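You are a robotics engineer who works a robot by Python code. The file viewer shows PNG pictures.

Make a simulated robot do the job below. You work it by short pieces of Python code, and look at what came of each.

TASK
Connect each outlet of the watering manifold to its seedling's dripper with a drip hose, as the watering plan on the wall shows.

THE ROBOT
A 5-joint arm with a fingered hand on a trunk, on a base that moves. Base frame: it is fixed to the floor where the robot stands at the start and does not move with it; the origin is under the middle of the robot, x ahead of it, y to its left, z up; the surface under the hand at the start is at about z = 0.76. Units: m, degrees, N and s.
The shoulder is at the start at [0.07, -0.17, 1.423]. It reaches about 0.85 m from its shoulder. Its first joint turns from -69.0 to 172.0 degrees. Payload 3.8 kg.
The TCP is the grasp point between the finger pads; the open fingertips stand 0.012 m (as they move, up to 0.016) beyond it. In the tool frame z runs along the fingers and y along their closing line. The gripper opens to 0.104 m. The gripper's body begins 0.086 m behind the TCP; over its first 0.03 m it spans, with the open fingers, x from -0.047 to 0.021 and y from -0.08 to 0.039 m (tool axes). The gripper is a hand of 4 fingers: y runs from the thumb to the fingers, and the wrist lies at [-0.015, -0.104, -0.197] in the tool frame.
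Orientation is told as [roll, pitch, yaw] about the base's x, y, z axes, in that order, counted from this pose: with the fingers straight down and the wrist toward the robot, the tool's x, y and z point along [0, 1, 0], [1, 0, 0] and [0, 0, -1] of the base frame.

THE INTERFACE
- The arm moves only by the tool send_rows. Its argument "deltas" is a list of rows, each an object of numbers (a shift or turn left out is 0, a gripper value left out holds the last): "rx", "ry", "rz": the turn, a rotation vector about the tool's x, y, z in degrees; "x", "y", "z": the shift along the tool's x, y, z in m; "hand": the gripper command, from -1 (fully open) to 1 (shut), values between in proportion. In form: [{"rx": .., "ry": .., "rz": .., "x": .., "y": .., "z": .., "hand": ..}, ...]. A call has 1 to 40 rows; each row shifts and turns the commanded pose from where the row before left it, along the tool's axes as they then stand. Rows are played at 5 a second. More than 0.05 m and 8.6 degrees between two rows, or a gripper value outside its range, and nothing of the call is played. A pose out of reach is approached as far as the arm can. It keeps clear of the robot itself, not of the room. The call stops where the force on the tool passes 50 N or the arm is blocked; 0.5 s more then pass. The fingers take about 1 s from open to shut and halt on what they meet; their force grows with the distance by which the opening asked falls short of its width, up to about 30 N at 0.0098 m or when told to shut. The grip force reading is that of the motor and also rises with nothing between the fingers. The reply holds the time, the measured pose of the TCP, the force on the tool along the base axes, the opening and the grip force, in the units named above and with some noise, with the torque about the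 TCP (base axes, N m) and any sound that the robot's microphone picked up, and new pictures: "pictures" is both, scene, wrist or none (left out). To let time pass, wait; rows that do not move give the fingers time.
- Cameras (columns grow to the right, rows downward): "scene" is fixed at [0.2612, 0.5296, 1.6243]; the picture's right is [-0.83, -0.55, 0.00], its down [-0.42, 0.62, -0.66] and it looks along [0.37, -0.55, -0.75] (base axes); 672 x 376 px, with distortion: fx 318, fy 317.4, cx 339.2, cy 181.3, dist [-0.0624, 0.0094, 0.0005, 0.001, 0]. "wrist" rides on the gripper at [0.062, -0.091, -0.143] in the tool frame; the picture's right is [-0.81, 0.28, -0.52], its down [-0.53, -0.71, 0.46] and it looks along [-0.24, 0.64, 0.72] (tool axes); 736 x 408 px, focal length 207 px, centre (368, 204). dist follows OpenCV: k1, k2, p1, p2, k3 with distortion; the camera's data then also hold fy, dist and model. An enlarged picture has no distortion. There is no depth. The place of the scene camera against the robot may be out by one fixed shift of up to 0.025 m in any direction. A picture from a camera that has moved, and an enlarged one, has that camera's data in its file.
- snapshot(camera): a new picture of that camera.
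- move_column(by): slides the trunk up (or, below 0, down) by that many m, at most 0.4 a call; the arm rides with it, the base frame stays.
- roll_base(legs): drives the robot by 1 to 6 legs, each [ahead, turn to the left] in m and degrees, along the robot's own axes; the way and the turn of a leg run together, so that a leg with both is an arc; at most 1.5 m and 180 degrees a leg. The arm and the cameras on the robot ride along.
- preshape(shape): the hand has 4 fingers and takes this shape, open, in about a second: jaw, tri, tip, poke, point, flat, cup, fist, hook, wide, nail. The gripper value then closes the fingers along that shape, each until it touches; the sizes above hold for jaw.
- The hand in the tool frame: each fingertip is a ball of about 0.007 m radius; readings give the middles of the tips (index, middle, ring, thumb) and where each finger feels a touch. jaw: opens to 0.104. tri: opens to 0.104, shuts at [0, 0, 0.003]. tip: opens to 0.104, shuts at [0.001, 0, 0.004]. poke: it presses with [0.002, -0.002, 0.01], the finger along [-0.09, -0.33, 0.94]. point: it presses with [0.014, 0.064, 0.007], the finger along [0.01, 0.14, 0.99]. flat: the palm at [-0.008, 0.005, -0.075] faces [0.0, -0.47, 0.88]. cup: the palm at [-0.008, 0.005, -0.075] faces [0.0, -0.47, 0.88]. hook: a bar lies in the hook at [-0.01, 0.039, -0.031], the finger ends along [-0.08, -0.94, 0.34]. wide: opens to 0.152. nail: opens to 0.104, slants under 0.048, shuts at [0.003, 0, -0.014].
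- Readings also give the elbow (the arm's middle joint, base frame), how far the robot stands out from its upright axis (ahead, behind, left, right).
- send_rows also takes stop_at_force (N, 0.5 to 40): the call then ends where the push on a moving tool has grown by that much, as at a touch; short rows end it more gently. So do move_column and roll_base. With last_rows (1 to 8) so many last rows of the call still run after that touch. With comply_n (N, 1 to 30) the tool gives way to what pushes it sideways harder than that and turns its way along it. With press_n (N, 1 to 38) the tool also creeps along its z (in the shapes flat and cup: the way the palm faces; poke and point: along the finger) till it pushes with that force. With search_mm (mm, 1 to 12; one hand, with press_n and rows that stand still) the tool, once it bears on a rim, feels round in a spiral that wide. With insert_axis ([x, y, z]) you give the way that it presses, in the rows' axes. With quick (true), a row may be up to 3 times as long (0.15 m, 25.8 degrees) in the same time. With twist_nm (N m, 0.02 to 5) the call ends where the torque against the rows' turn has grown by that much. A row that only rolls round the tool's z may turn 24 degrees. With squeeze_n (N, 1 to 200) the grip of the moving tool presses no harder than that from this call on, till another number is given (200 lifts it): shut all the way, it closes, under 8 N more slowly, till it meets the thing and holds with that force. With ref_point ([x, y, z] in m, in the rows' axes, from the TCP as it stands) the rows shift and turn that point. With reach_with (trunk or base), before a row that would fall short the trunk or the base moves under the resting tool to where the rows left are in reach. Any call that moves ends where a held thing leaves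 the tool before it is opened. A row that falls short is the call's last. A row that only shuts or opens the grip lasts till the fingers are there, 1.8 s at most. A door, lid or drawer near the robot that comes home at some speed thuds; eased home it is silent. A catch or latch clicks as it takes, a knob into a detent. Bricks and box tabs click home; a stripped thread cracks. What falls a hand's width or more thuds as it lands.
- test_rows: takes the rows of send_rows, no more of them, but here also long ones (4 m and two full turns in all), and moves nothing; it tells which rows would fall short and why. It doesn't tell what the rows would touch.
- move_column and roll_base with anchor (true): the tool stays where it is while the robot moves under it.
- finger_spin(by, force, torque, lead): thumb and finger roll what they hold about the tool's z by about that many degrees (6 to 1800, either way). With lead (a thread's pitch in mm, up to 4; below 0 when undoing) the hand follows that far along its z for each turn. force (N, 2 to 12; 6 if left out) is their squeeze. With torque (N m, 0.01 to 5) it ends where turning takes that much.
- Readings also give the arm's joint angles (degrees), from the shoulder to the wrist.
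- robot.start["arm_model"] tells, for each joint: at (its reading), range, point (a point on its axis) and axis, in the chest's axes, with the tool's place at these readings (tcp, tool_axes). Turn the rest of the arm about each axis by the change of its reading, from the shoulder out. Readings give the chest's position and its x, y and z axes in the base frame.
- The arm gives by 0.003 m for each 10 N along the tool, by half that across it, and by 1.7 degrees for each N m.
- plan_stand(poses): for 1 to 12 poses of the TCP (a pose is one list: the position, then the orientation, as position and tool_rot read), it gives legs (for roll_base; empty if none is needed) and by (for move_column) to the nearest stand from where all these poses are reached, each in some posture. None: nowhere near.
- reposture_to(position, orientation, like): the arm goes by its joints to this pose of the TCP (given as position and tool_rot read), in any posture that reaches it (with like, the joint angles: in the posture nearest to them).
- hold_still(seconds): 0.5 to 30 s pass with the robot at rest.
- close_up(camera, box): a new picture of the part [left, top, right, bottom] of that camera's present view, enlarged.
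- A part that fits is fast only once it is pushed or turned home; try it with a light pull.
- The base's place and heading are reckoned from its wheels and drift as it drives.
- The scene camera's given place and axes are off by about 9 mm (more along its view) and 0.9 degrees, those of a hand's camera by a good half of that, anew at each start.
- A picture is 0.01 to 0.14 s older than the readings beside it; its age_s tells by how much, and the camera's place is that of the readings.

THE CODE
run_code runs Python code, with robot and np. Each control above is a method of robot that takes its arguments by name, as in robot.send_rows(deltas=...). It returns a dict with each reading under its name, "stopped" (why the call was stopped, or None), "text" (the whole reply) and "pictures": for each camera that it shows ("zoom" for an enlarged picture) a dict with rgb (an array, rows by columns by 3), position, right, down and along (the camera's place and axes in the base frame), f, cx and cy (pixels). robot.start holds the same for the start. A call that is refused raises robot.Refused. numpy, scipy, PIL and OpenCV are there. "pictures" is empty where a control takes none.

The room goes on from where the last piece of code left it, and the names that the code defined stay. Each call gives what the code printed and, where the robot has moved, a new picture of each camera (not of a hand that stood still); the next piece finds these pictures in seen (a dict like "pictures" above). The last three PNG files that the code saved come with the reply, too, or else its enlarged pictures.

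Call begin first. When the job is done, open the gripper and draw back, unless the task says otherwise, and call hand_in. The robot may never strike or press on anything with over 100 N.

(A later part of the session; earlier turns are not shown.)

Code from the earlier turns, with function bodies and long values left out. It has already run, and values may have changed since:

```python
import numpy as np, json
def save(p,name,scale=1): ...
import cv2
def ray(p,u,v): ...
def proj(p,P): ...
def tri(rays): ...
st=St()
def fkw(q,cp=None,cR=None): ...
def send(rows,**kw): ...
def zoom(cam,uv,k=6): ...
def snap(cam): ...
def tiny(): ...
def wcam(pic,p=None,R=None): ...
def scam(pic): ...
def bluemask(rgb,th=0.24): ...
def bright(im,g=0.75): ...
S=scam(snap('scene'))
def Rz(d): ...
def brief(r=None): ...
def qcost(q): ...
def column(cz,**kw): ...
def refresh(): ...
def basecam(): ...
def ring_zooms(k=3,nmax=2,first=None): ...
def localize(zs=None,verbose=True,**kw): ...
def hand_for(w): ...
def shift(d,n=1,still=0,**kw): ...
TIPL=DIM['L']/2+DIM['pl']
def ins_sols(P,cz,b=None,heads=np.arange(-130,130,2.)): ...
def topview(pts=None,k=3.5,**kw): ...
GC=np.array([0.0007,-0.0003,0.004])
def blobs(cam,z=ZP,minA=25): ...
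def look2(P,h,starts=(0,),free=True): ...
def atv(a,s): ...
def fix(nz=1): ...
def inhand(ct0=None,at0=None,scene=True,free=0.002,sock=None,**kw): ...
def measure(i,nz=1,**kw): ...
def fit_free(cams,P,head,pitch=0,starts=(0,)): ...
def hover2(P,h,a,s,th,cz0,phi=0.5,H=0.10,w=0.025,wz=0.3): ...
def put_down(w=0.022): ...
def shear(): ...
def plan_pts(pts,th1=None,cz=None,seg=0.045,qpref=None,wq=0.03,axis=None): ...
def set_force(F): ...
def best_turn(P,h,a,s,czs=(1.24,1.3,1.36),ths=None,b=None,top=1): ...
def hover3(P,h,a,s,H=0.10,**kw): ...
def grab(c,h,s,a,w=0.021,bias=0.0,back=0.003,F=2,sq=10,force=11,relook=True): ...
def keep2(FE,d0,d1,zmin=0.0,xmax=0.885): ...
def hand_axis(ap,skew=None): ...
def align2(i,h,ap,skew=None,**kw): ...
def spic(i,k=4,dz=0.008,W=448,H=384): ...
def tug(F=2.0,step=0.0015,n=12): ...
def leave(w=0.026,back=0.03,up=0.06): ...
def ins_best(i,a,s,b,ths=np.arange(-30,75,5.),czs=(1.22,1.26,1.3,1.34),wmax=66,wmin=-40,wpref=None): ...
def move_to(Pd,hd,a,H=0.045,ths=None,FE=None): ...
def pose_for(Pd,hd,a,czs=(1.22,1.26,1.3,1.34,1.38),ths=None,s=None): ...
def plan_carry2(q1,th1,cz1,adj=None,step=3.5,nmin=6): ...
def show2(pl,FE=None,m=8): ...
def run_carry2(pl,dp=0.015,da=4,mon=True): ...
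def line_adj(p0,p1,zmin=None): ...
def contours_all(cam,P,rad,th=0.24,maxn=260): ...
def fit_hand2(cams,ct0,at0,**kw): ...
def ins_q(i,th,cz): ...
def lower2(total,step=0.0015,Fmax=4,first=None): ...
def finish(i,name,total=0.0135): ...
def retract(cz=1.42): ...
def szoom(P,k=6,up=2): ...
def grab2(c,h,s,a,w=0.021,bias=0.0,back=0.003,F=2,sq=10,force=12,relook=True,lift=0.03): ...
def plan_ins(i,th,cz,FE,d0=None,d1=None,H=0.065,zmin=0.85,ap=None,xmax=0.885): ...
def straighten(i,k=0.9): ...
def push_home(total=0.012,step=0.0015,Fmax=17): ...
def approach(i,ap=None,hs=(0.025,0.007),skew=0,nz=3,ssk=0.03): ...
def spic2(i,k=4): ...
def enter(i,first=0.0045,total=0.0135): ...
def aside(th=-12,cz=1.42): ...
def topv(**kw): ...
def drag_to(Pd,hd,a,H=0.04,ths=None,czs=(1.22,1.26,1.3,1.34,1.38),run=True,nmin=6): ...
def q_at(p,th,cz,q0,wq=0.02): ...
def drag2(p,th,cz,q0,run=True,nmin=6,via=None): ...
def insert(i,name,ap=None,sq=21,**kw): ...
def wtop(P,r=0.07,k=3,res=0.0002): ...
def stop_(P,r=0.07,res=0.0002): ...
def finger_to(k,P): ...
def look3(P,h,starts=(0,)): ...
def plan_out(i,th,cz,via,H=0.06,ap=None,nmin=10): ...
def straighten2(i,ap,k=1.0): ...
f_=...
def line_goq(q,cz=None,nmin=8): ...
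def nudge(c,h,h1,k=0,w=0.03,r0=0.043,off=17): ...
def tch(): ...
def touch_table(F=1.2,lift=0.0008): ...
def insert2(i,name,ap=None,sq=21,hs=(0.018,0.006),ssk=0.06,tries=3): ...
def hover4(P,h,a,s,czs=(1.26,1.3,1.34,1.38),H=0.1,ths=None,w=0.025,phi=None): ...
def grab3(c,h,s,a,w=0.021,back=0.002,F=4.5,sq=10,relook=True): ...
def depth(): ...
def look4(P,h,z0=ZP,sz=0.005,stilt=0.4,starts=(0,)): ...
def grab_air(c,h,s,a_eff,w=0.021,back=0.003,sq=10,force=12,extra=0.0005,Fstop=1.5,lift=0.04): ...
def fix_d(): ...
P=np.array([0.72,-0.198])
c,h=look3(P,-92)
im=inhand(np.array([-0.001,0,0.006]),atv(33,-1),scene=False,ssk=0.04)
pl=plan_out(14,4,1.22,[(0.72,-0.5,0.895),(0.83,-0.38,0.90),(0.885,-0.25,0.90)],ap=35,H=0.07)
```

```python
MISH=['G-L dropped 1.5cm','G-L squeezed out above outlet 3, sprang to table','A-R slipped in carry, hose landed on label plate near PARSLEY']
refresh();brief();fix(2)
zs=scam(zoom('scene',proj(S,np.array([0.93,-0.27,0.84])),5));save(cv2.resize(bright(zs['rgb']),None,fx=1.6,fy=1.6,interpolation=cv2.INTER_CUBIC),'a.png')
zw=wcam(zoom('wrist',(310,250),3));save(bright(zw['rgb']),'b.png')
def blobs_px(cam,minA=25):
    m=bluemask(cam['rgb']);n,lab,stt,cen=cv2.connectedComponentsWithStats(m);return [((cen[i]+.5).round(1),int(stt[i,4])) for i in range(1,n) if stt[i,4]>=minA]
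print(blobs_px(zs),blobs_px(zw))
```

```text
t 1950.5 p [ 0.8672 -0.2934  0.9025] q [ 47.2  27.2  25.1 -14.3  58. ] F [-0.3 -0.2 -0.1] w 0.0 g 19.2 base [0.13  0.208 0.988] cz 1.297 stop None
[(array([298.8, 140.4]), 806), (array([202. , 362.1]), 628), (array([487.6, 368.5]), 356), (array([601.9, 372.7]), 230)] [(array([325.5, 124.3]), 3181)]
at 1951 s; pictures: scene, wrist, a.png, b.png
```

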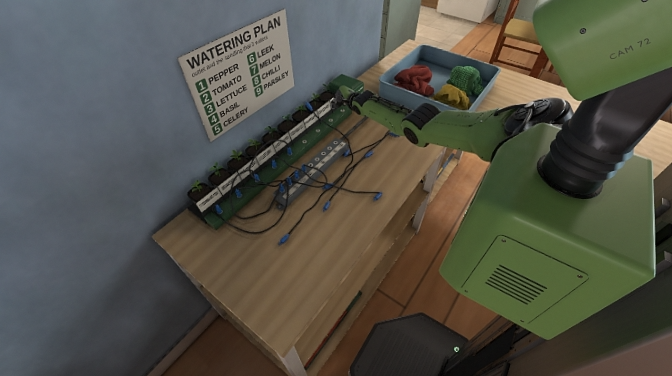

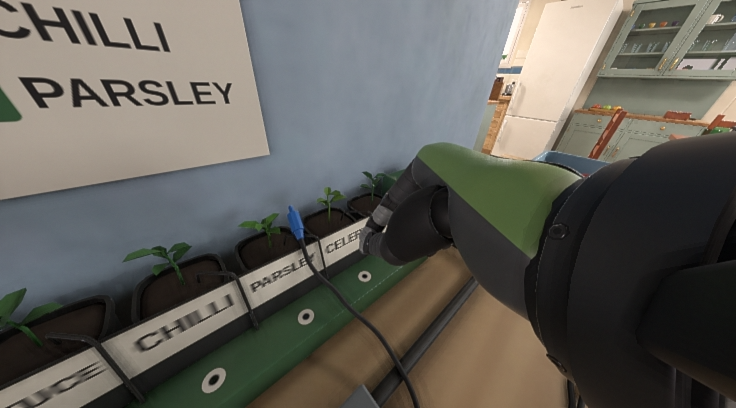

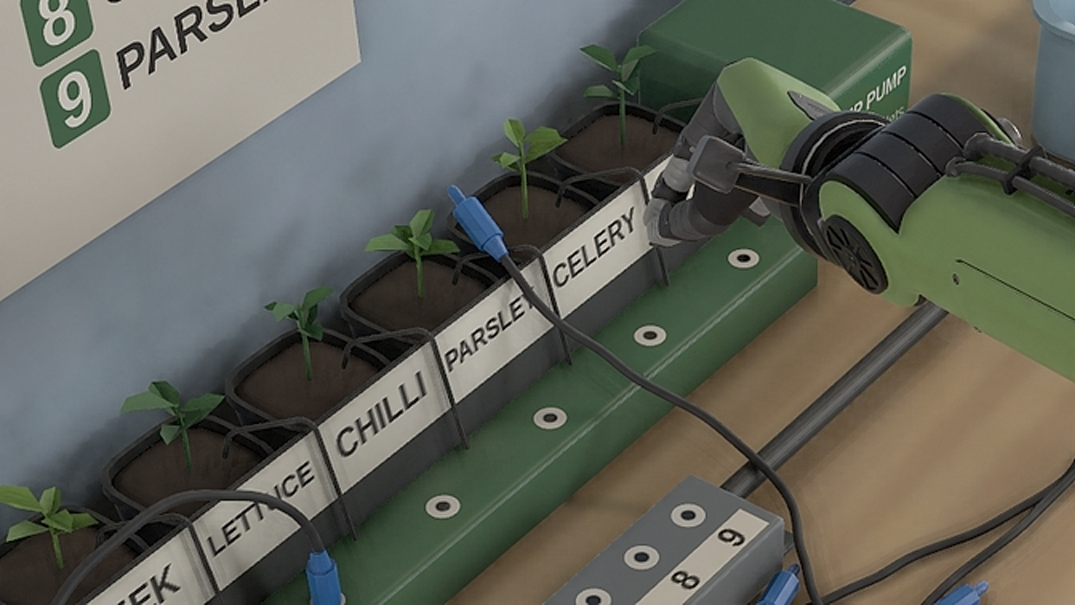

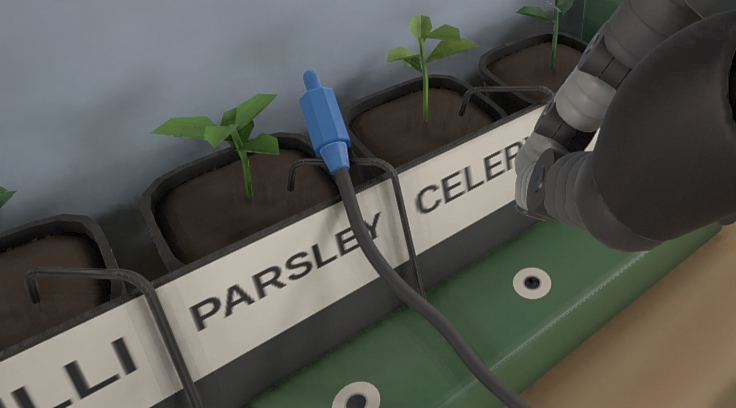

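```python
def poly(P,n=200):
    P=np.array(P,float);L=np.r_[0,np.cumsum(np.linalg.norm(np.diff(P,axis=0),axis=1))];t=np.linspace(0,L[-1],n)
    return np.c_[np.interp(t,L,P[:,0]),np.interp(t,L,P[:,1])]
wf=wcam(snap('wrist'))
W=poly([(303,245),(310,264),(322,280),(340,298),(370,328),(384,342),(397,362),(410,387),(418,407)])
for u in [(520,280),(560,325),(620,365),(690,408),(720,430),(750,455),(785,495)]:
    r1=ray(zs,u[0]/1.6,u[1]/1.6);o=[tri([r1,ray(wf,*w)]) for w in W];j=int(np.argmin([x[1][0] for x in o]));print(u,o[j][0].round(4),round(o[j][1][0]*1e3,1),W[j].round())
for a in (10,25,40,50): print(a,[f_(best_turn(np.array([0.85,-0.265]),p,a,-1,czs=(1.18,1.22,1.26,1.3))) for p in (-50,-35,-20)])
tiny()
```

```text
(520, 280) [ 0.9397 -0.2672  0.8537] 0.1 [305. 251.]
(560, 325) [ 0.9152 -0.2672  0.8354] 0.2 [319. 275.]
(620, 365) [ 0.8833 -0.2746  0.8189] 0.3 [342. 300.]
(690, 408) [ 0.8462 -0.2835  0.8017] 0.1 [372. 330.]
(720, 430) [ 0.8308 -0.2884  0.7909] 0.1 [385. 343.]
(750, 455) [ 0.8113 -0.2869  0.7844] 0.0 [398. 364.]
(785, 495) [ 0.7861 -0.2816  0.7733] 0.1 [414. 398.]
10 ['-', '-', '-']
25 ['-', '-', '-']
40 ['5.6 th46 cz1.22 [-30, 66, 31, 18, 40]', '8.3 th43 cz1.18 [-33, 71, 31, 32, 36]', '-']
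50 ['4.0 th37 cz1.22 [-18, 63, 41, 10, 17]', '5.0 th37 cz1.18 [-24, 68, 38, 28, 18]', '17.6 th40 cz1.18 [-24, 67, 28, 38, 16]']
at 1951 s; pictures: t.png
```

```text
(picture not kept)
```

```python
def point_sols(P,a,s,ths,czs):
    sv=(st.at.copy(),st.ct.copy());st.at=atv(a,s);st.ct=GC-st.at*TIPL;out=[]
    try:
        for th in ths:
            for cz in czs:
                for q,w in ins_sols(np.array(P),cz,np.r_[st.base[:2],th]):
                    if q[2]>22 and q[1]>-10 and q[0]>-55: out.append((round(float(qcost(q)),2),th,cz,round(w),q))
    finally: st.at,st.ct=sv
    out.sort(key=lambda o:o[0]);return out
PH=np.array([0.85,-0.2826,0.8035]);o=point_sols(PH,48,-1,np.arange(-10,20,3.),(1.18,1.22,1.26));print([(x[0],x[1],x[2],x[3],x[4].round()) for x in o[:3]])
_,th,cz,w,q=o[0];st.s=-1
send([{'hand':hand_for(0.02)},{},{}])
p1=fkw(q,np.r_[st.cp[:2],cz+0.07],Rz(th-st.base[2])@st.cR)[0]
pl=plan_carry2(q,th,cz+0.07,adj=line_adj(st.p.copy(),p1),step=6,nmin=3);show2(pl);run_carry2(pl,mon=False);fix_d();brief()
zs=scam(zoom('scene',proj(S,PH),6));zw=wcam(zoom('wrist',proj(basecam(),PH),3))
def mark(z,pts,col=(255,0,0)):
    im=bright(z['rgb']).copy()
    for p in pts: u=proj(z,np.array(p));cv2.circle(im,(int(u[0]),int(u[1])),3,col,-1)
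    return im
save(np.hstack([mark(zs,[PH]),mark(zw,[PH])[:376]]),'a.png')
```

```text
[(0.48, np.float64(2.0), 1.18, 13, array([ 38.,  30.,  49., -41.,  85.])), (0.5, np.float64(-1.0), 1.18, 14, array([ 41.,  26.,  45., -39.,  81.])), (0.53, np.float64(5.0), 1.18, 11, array([ 35.,  33.,  52., -43.,  90.]))]
path [[0.87, -0.29, 0.9], [0.86, -0.29, 0.89], [0.85, -0.29, 0.88], [0.85, -0.28, 0.88]] low 0.867 maxx 0.874 
dfix [-0.7  1.4 -0.9]
t 1960.9 p [ 0.8457 -0.285   0.8753] q [ 37.9  29.7  48.8 -40.8  85.4] F [0.2 0.5 0.1] w 0.0178 g 0.0 base [0.128 0.207 1.946] cz 1.252 stop None
Traceback (most recent call last):
  File "code193", line 20, in <module>
    save(np.hstack([mark(zs,[PH]),mark(zw,[PH])[:376]]),'a.png')
         ~~~~~~~~~^^^^^^^^^^^^^^^^^^^^^^^^^^^^^^^^^^^^^
ValueError: all the input array dimensions except for the concatenation axis must match exactly, but along dimension 0, the array at index 0 has size 378 and the array at index 1 has size 376
at 1961 s; pictures: scene, wrist, 2968_zoom.png, 2969_zoom.png, 2970_zoom.png
```

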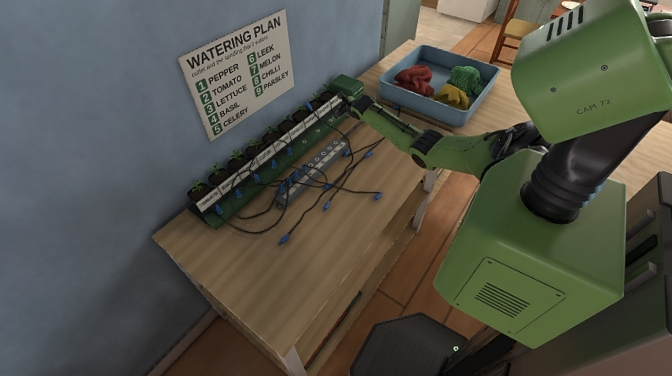

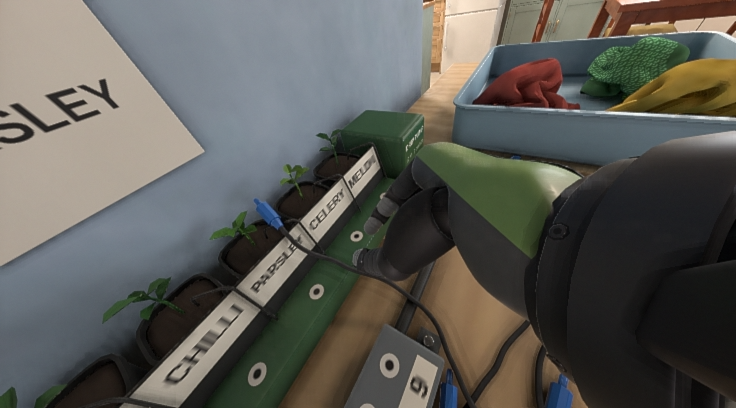

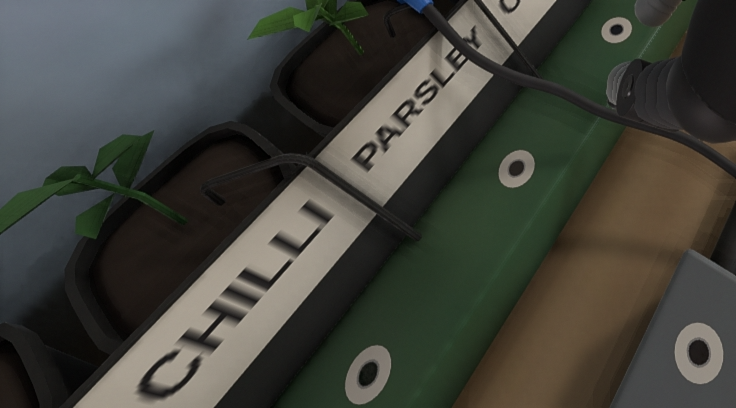

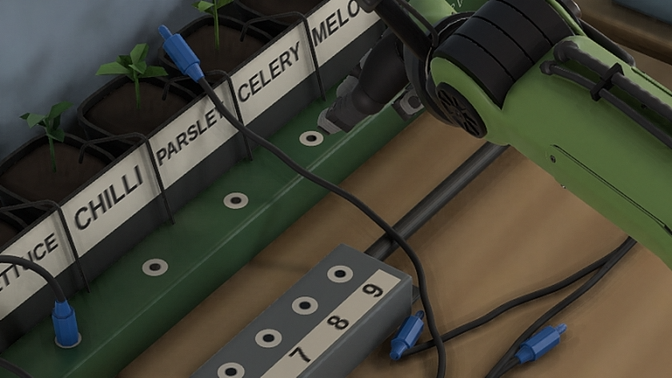

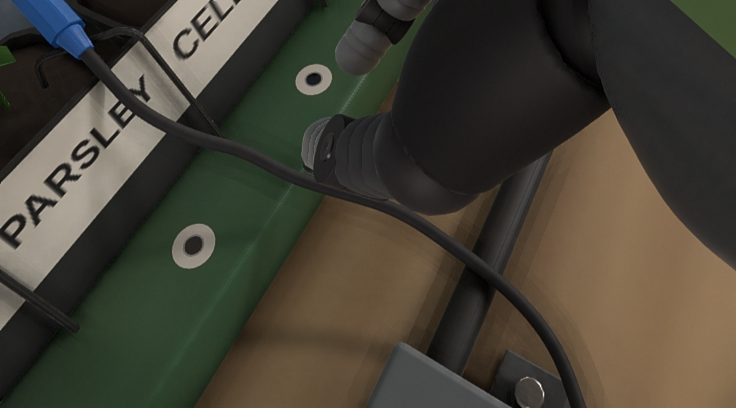

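```python
fix_d();g=st.p+st.R@GC;shift(np.r_[(PH-g)[:2],0]);column(st.cp[2]-(g[2]-PH[2]-0.02));fix_d();g=st.p+st.R@GC
shift(np.r_[(PH-g)[:2],0]);r=column(st.cp[2]-(g[2]-PH[2]+0.001),stop_at_force=2);fix_d();print((st.p+st.R@GC-PH)*1e3,st.F)
r=send([{'hand':1.0},{},{}],squeeze_n=10);print(r['gripper_force'],shear(),tch())
zw=wcam(zoom('wrist',proj(basecam(),PH),3));save(mark(zw,[PH]),'a.png')
```

```text
dfix [-0.9  1.4 -1.1]
dfix [-0.7  0.1 -1. ]
dfix [-1.1  0.2  0.1]
[-0.0484 -0.5277 -1.1902] [-0.325  -0.1814  0.13  ]
9.7 [2.3, 12.1, 0.1] [False, False, False, False]
at 1969 s; pictures: scene, wrist, a.png
```

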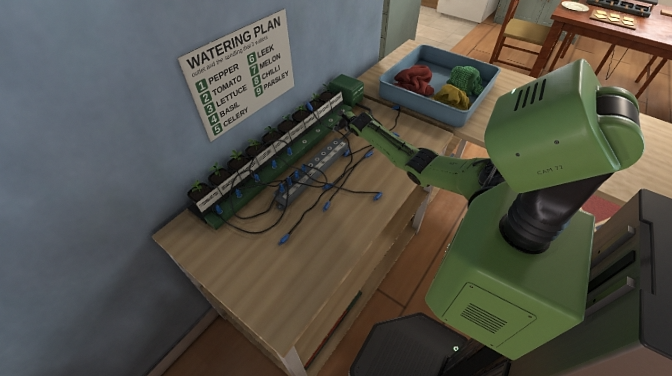

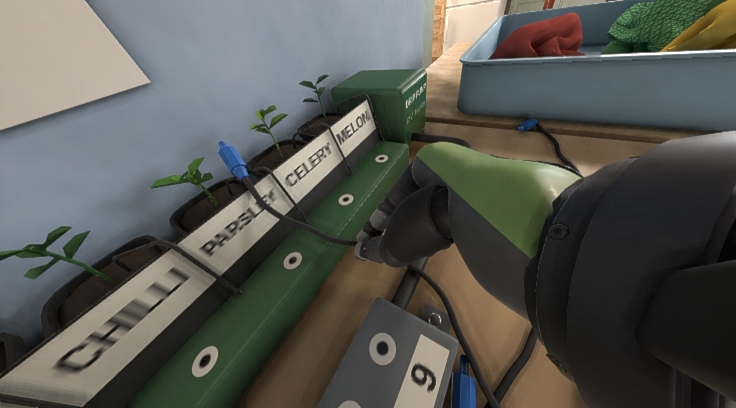

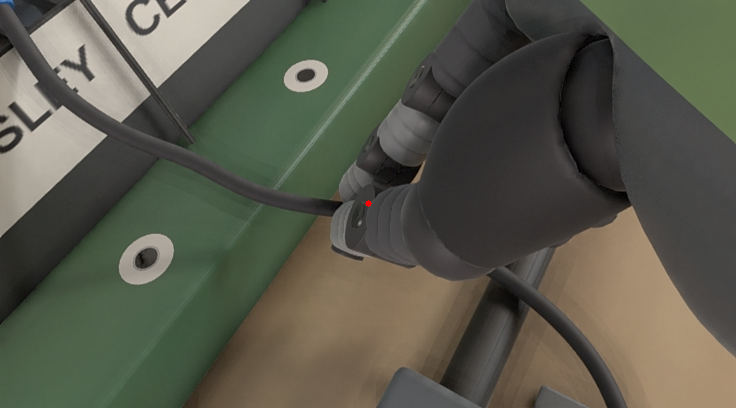

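```python
column(st.cp[2]+0.02);refresh();print(shear(),tch(),st.r['gripper_force'])
zw=wcam(zoom('wrist',proj(basecam(),PH),3));zs=scam(zoom('scene',proj(S,PH),6));save(np.hstack([mark(zs,[PH])[:376],mark(zw,[PH])[:376]]),'a.png')
```

```text
[3.2, 10.0, -0.1] [False, False, False, False] 10.0
at 1971 s; pictures: scene, wrist, a.png
```

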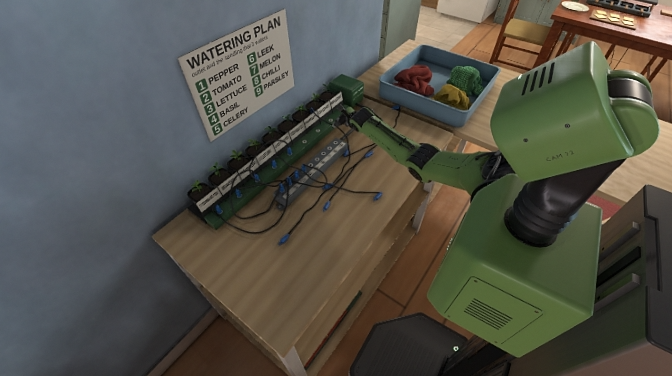

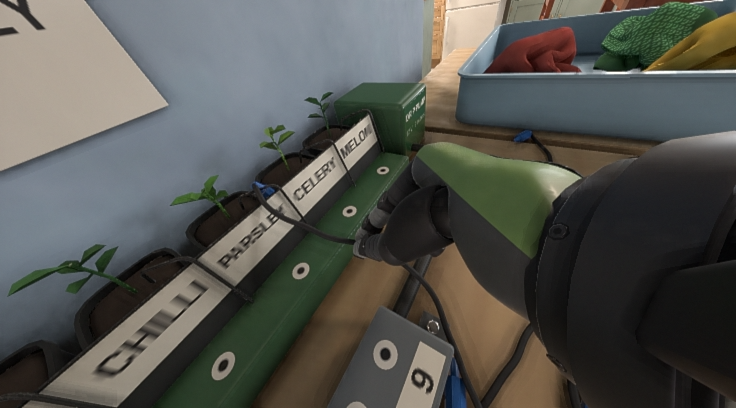

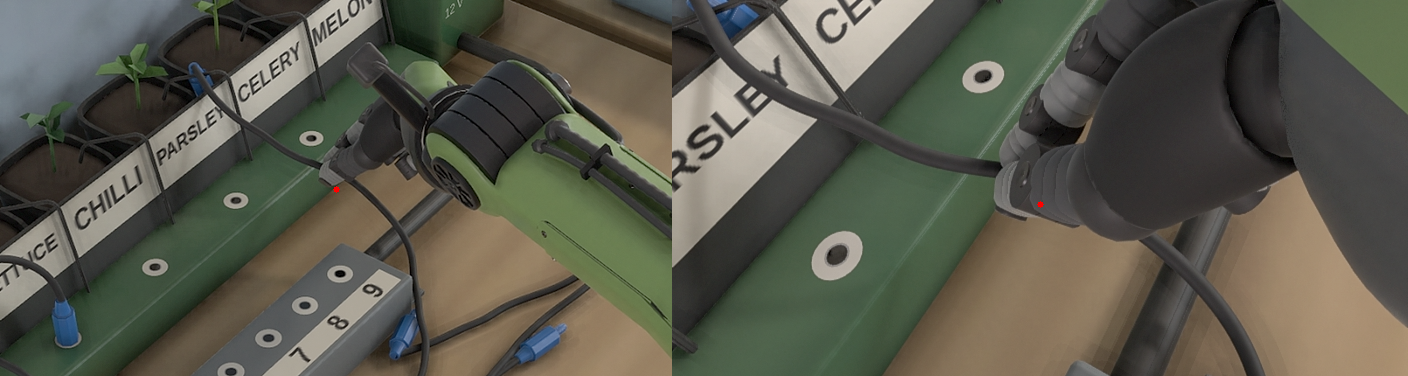

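```python
r=column(st.cp[2]+0.06,stop_at_force=2.5);refresh();print(r['stopped'],shear(),tch(),st.F.round(1))
PP=np.array([0.92,-0.27,0.87])
zw=wcam(zoom('wrist',proj(basecam(),PP),2.5));zs=scam(zoom('scene',proj(S,PP),6));save(np.hstack([mark(zs,[])[:376],mark(zw,[])[:376]]),'a.png')
```

```text
None [3.2, 10.0, -0.1] [False, False, False, False] [ 0.3 -0.2  0.1]
at 1976 s; pictures: scene, wrist, a.png
```

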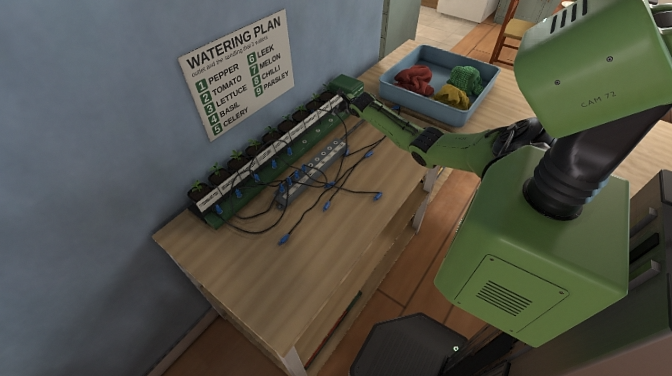

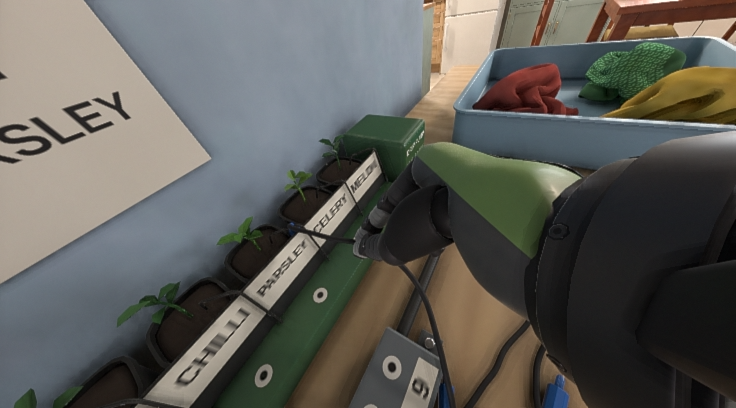

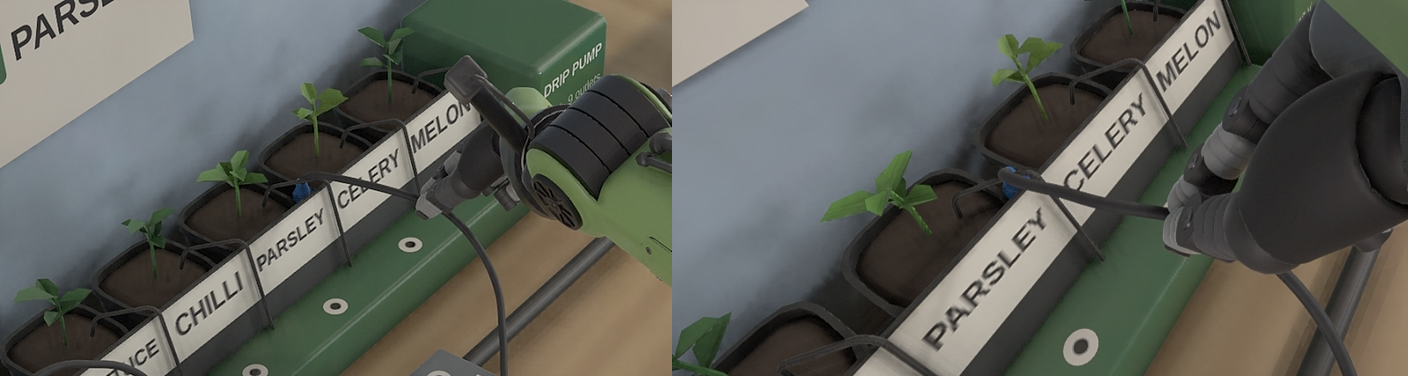

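```python
shift([0.015,0.003,0.02],n=3);r=column(st.cp[2]+0.07,stop_at_force=2.5);refresh();print(r['stopped'],shear(),tch(),st.F.round(1),st.p)
PP=np.array([0.92,-0.27,0.91])
zw=wcam(zoom('wrist',proj(basecam(),PP),2.5));zs=scam(zoom('scene',proj(S,PP),5));save(np.hstack([mark(zs,[])[:376],mark(zw,[])[:376]]),'a.png')
```

```text
None [3.2, 10.0, -0.1] [False, False, False, False] [-0.3  0.  -0.5] [ 0.8622 -0.2821  0.9754]
at 1982 s; pictures: scene, wrist, a.png
```

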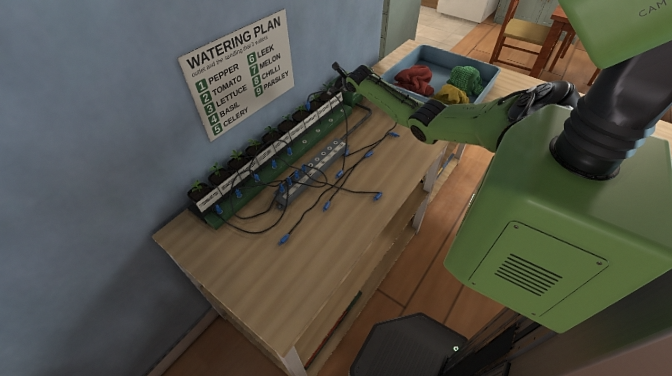

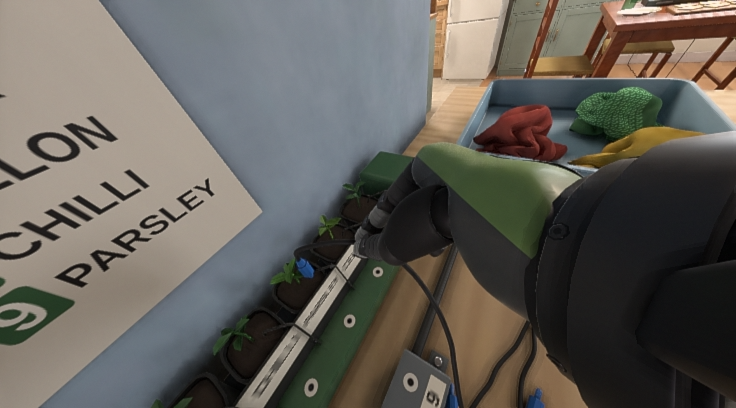

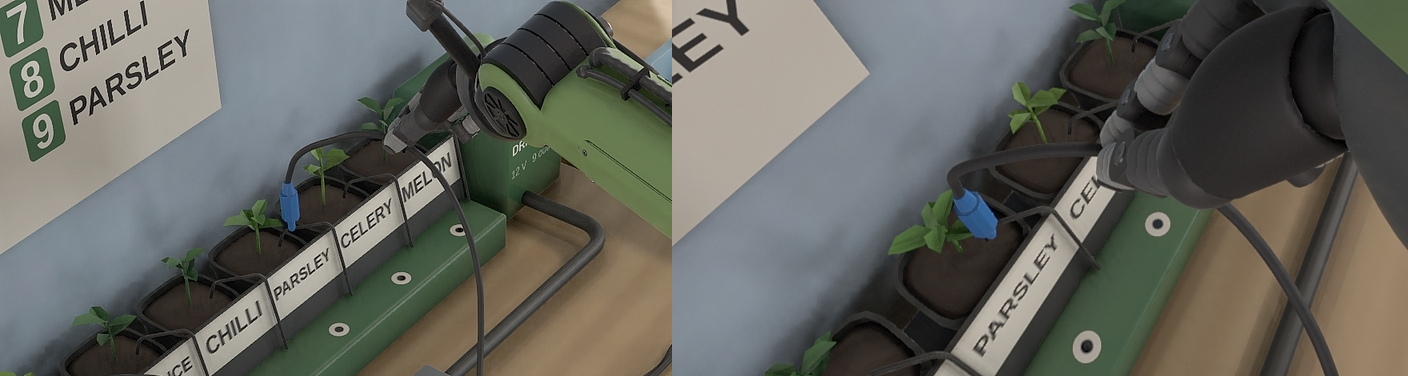

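```python
Pp,e=tri([ray(zs,*max(blobs_px(zs),key=lambda b:b[1])[0]),ray(zw,*max(blobs_px(zw),key=lambda b:b[1])[0])]);print(Pp,e)
def drag3(p,th,cz,q0,nmin=6,step=6):
    p=np.array(p,float);q=q_at(p,th,cz,q0);R=fkw(q,np.r_[st.cp[:2],cz],Rz(th-st.base[2])@st.cR)[1]
    print(q.round(),'z',R[:,2].round(2),'y',R[:,1].round(2))
    pl=plan_carry2(q,th,cz,adj=line_adj(st.p.copy(),p),nmin=nmin,step=step);show2(pl,m=4);run_carry2(pl,dp=0.01,mon=False);refresh()
if Pp[2]-0.024>0.86:
    drag3([0.70,-0.33,0.975],-8,1.35,[25,20,80,-45,70])
    drag3([0.57,-0.40,0.94],-26,1.35,[25,10,80,-35,30])
    brief();save(topview(),'b.png')
```

```text
[ 0.9605 -0.2574  0.8878] [0.00047006663846755, 0.00047006663846778775]
[ 18.  32.  80. -45.  70.] z [ 0.56 -0.01 -0.83] y [ 0.39 -0.88  0.27]
path [[0.86, -0.28, 0.97], [0.81, -0.3, 0.98], [0.75, -0.31, 0.98], [0.7, -0.33, 0.97]] low 0.965 maxx 0.870 
[ 18.  21.  78. -35.  30.] z [ 0.4  -0.25 -0.88] y [ 0.58 -0.68  0.45]
path [[0.7, -0.33, 0.97], [0.66, -0.35, 0.96], [0.61, -0.38, 0.95], [0.57, -0.4, 0.94]] low 0.929 maxx 0.706 
t 2010.5 p [ 0.5704 -0.3996  0.9401] q [ 18.2  20.6  78.7 -35.6  29.9] F [-0.   0.3 -0.3] w 0.0002 g 9.6 base [  0.128   0.207 -25.953] cz 1.348 stop None
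at 2011 s; pictures: scene, wrist, b.png
```

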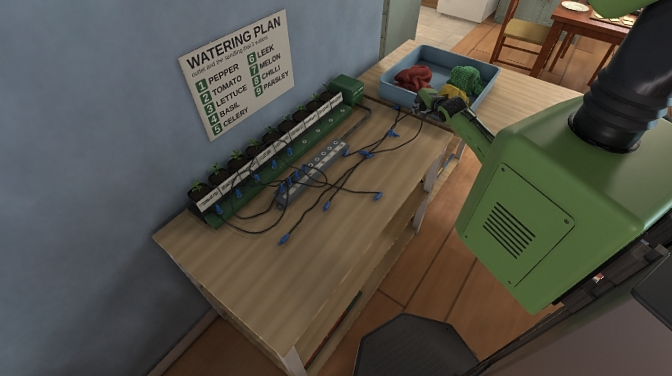

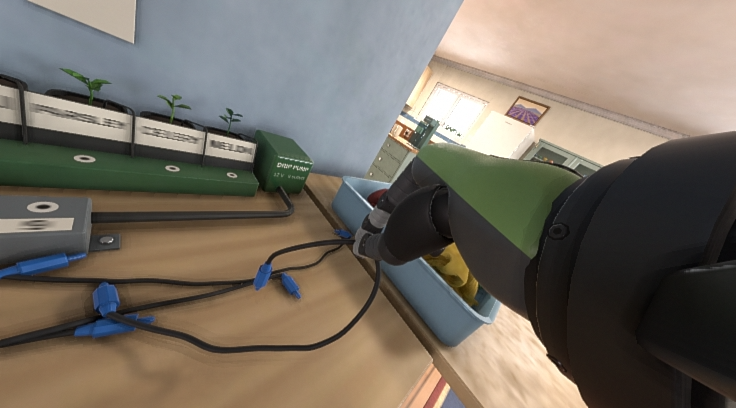

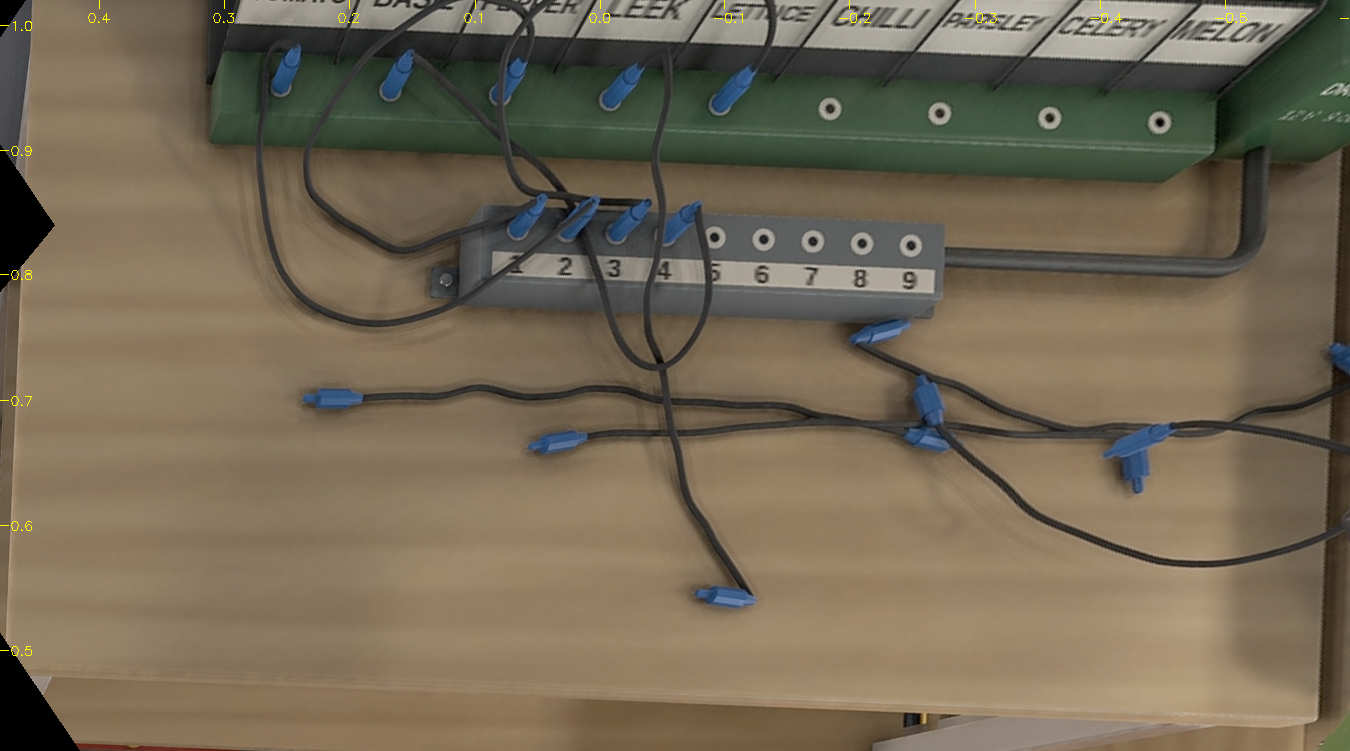

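```python
drag3([0.54,-0.42,1.07],-26,1.48,[18,20,78,-35,30],nmin=4)
drag3([0.48,-0.42,1.09],-26,1.48,[10,20,88,-35,30],nmin=3)
brief();save(topview(),'b.png')
```

```text
[ 16.  24.  80. -35.  30.] z [ 0.36 -0.3  -0.88] y [ 0.59 -0.66  0.46]
path [[0.57, -0.4, 0.94], [0.56, -0.4, 0.97], [0.55, -0.41, 1.04], [0.54, -0.42, 1.07]] low 0.929 maxx 0.575 
[  4.  33.  93. -35.  30.] z [ 0.33 -0.4  -0.86] y [ 0.67 -0.54  0.51]
path [[0.54, -0.42, 1.07], [0.52, -0.42, 1.07], [0.5, -0.42, 1.08], [0.48, -0.42, 1.09]] low 1.056 maxx 0.546 
t 2024.2 p [ 0.4812 -0.4195  1.0921] q [  4.6  32.8  93.1 -35.3  29.8] F [-0.1  0.1 -0.2] w 0.0002 g 10.6 base [  0.128   0.208 -25.953] cz 1.481 stop None
at 2024 s; pictures: scene, wrist, b.png
```

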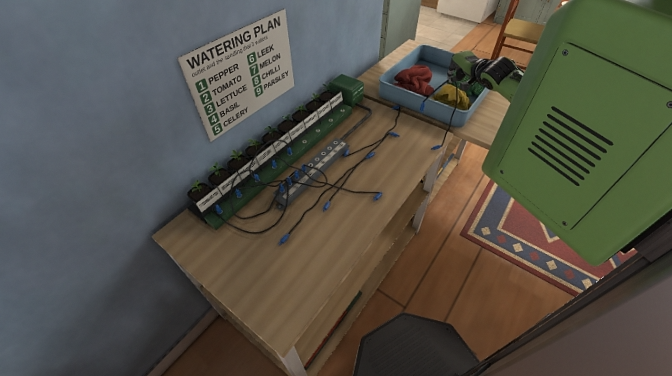

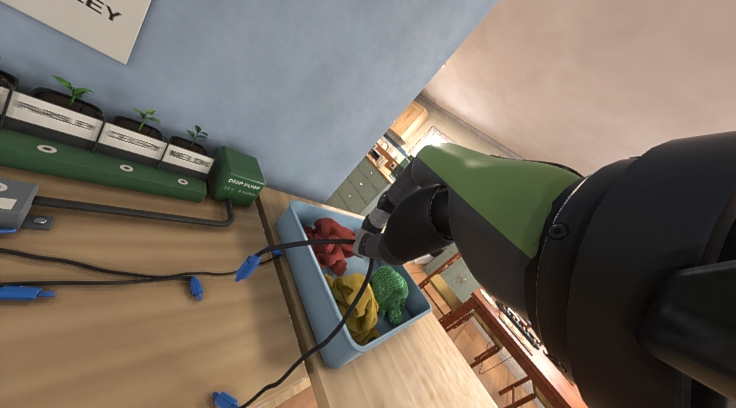

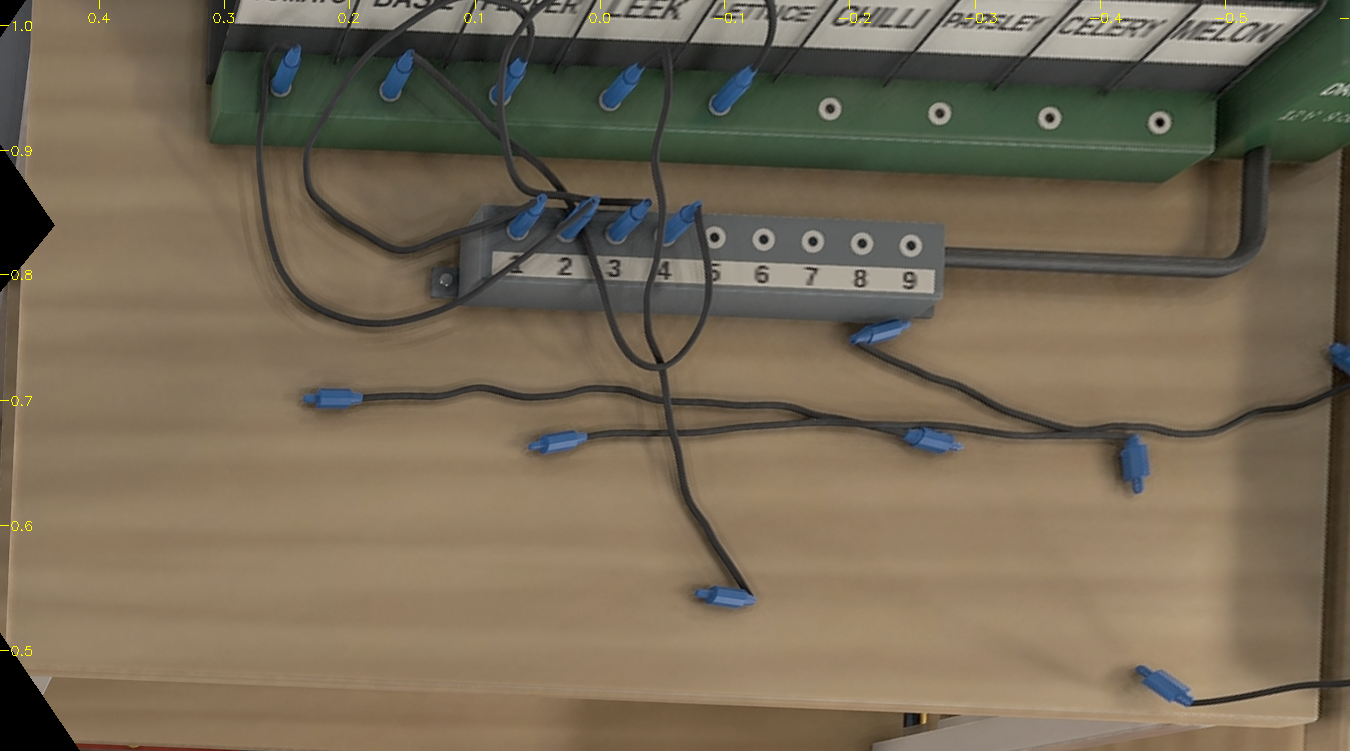

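```python
drag3([0.63,-0.40,1.115],-10,1.48,[10,35,75,-30,55],nmin=4)
z1=snap('scene');print(blobs(S | {'rgb':z1['rgb']},minA=8) if isinstance(S,dict) else '')
qf,thf,czf=pose_for([0.585,0.07],88,30,czs=(1.3,1.34,1.38),s=1)
drag3([0.63,-0.24,1.07],8,1.48,[-15,45,80,-15,75],nmin=4)
save(topview(),'b.png');brief()
```

```text
[  8.  42.  82. -30.  55.] z [ 0.5  -0.24 -0.83] y [ 0.59 -0.61  0.53]
path [[0.48, -0.42, 1.09], [0.52, -0.41, 1.1], [0.59, -0.4, 1.11], [0.63, -0.4, 1.11]] low 1.082 maxx 0.636 
[([0.866, -0.702], 25), ([0.728, -0.603], 11), ([0.948, -0.106], 26), ([0.669, -0.261], 8), ([0.953, -0.018], 31), ([0.84, -0.061], 13), ([0.841, -0.021], 22), ([0.959, 0.07], 23), ([0.843, 0.017], 19), ([0.844, 0.059], 25), ([0.96, 0.162], 38), ([0.543, -0.099], 10), ([0.964, 0.251], 46), ([0.666, 0.037], 10), ([0.701, 0.215], 20)]
[(1.85, np.float64(37.0), 1.38, 85, array([-36.,  35.,  84.,  -4.,  84.]))]
[-35.  75.  96. -15.  75.] z [ 0.28 -0.08 -0.96] y [0.96 0.05 0.28]
path [[0.63, -0.4, 1.12], [0.63, -0.36, 1.1], [0.63, -0.28, 1.08], [0.63, -0.24, 1.07]] low 1.059 maxx 0.656 
t 2049.7 p [ 0.6297 -0.2396  1.0724] q [-35.   75.7  96.5 -15.   75.3] F [ 0.  -0.1 -0.2] w 0.0002 g 10.5 base [0.129 0.206 8.009] cz 1.482 stop None
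at 2050 s; pictures: scene, wrist, b.png
```

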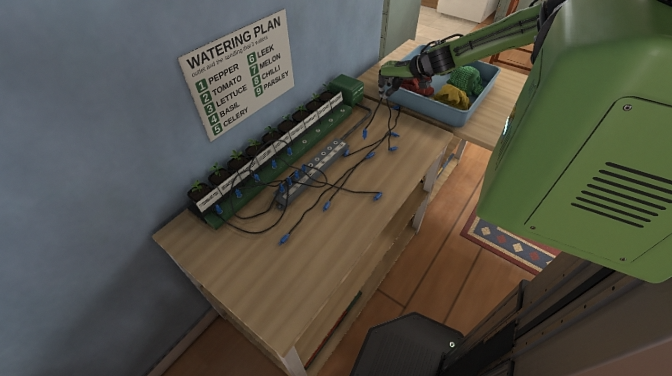

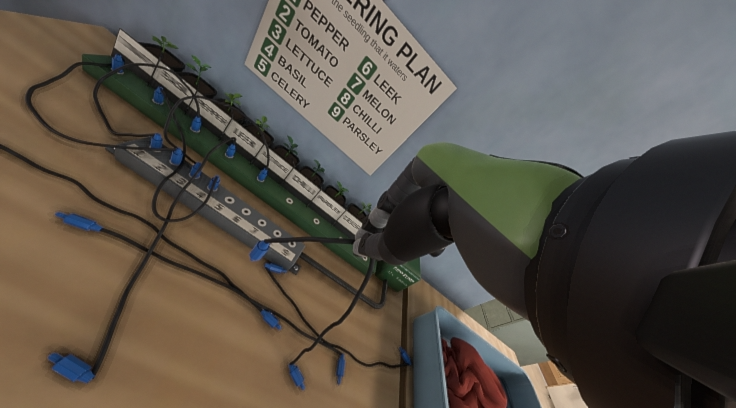

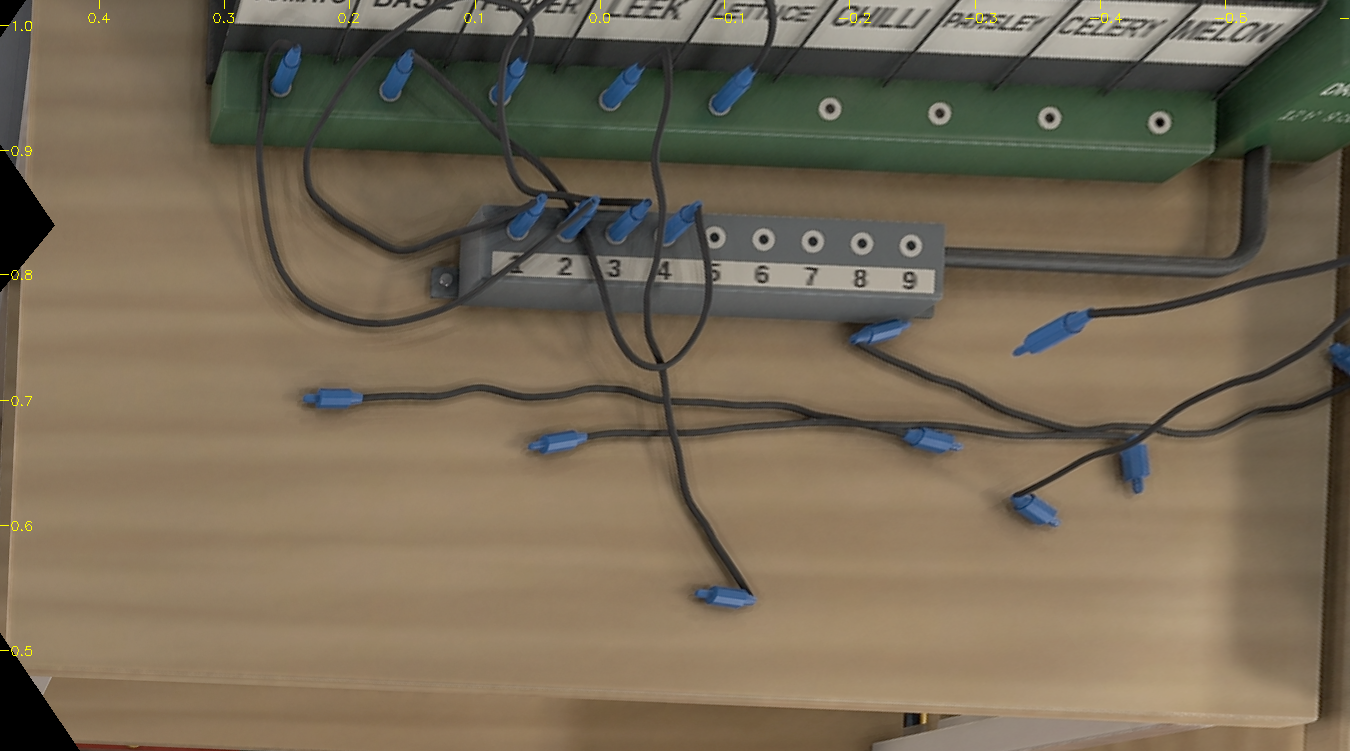

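```python
drag3([0.61,-0.10,0.96],24,1.46,[-35,60,85,-5,85],nmin=4)
qf,thf,czf=pose_for([0.595,0.0],88,30,czs=(1.3,1.34,1.38),s=1,ths=np.arange(28,44,2.))
drag3([0.595,0.0,0.83],thf,czf+0.06,qf,nmin=5)
r=column(st.cp[2]-0.048,stop_at_force=2);print(st.p)
send([{'hand':hand_for(0.025)},{},{}]);column(min(1.485,st.cp[2]+0.1));refresh()
save(topview(),'b.png');brief()
```

```text
[-48.  69.  94.  -5.  85.] z [ 0.03  0.18 -0.98] y [0.98 0.19 0.07]
path [[0.63, -0.24, 1.07], [0.63, -0.2, 1.04], [0.62, -0.13, 0.99], [0.61, -0.1, 0.96]] low 0.948 maxx 0.659 
[(1.21, np.float64(38.0), 1.38, 88, array([-39.,  42.,  73.,  10.,  90.]))]
[-38.  41.  73.  10.  90.] z [ 0.02  0.51 -0.86] y [ 1.   -0.04 -0.  ]
path [[0.61, -0.1, 0.96], [0.6, -0.06, 0.91], [0.6, -0.04, 0.88], [0.59, -0.0, 0.83]] low 0.820 maxx 0.653 
[0.5964 0.0015 0.7845]
t 2087.0 p [0.5949 0.0004 0.8737] q [-38.4  41.4  72.4  10.7  89.7] F [0.1 0.1 0.1] w 0.0257 g 0.1 base [ 0.13   0.208 38.173] cz 1.484 stop None
at 2087 s; pictures: scene, wrist, b.png
```

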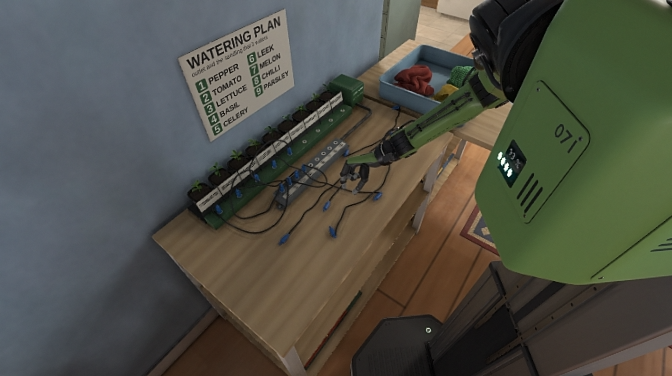

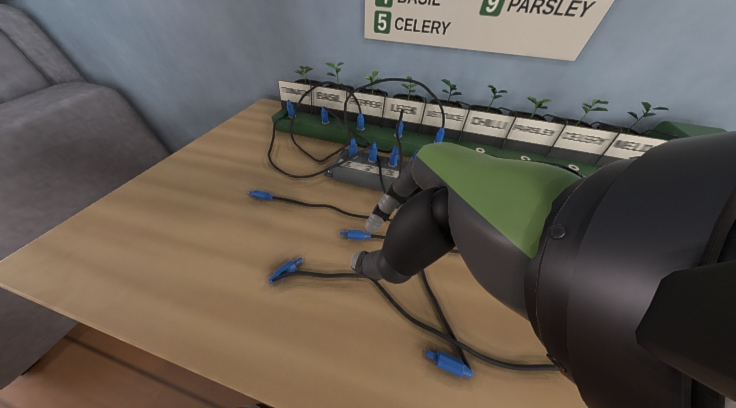

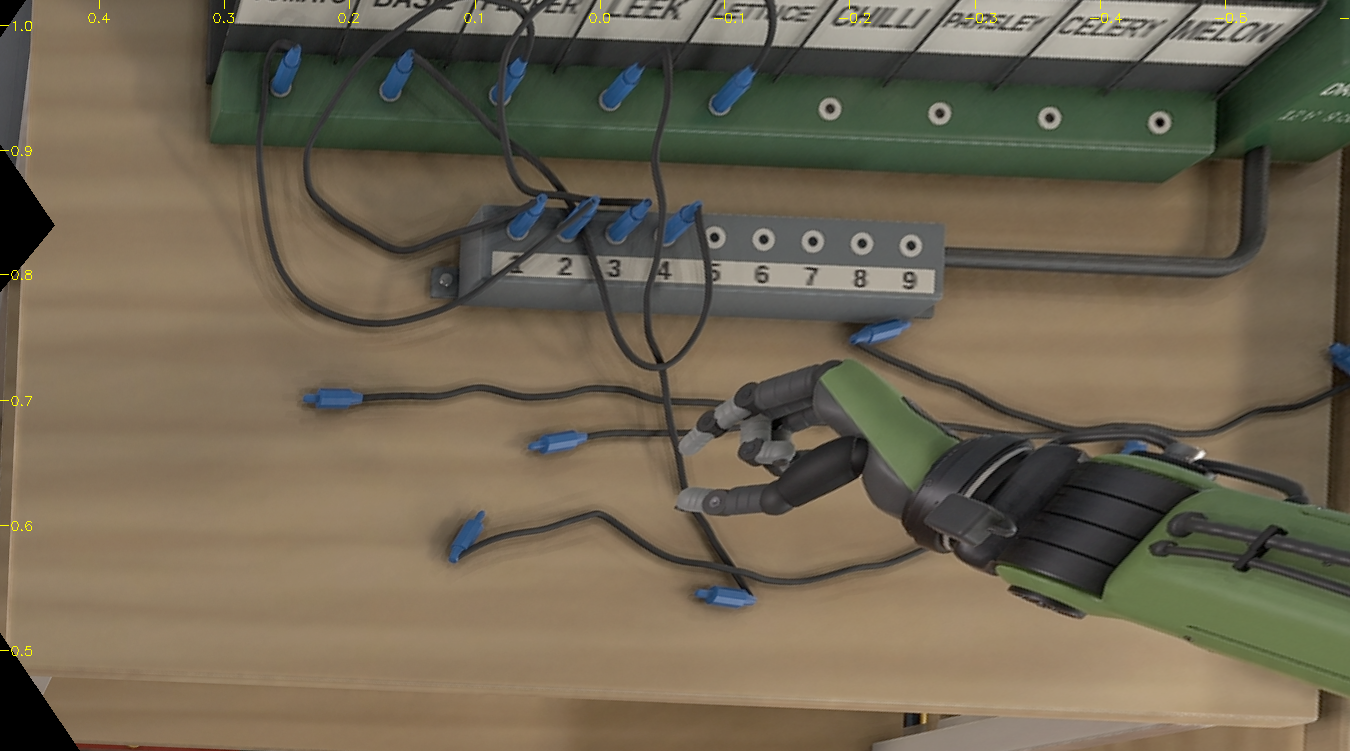

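```python
P=np.array([0.61,-0.345]);hover4(P,-105,36,-1,czs=(1.26,1.3,1.34),H=0.1);localize(ring_zooms(k=2.5,nmax=3))
print(blobs(wcam(snap('wrist'))))
c,h=look2(P,-115,starts=(0,20,-20));save(st.pz,'a.png')
```

```text
1.7 th10 cz1.26 [-9, 49, 79, -53, 28]
[ -8.  49.  79. -54.  28.] 1.26 {'pos': 0.0, 'phi': 0.5, 'skew': 0.0, 'a': 36.1, 'turn': -0.0}
loc rings [8, 16, 17] d(mm) [-0.1  1.1 -0.5] deg [ 0.02  0.05 -0.08] res 0.21 Twb [ 0.0007  0.0027 -1.604 ]
[([0.755, -0.22], 682), ([0.669, -0.261], 645), ([0.652, -0.427], 144), ([0.729, -0.61], 37), ([0.602, -0.31], 417)]
plug [ 0.6028 -0.3131  0.7663] head -65.0 pitch -3.8 inl nan
at 2104 s; pictures: scene, wrist, a.png
```

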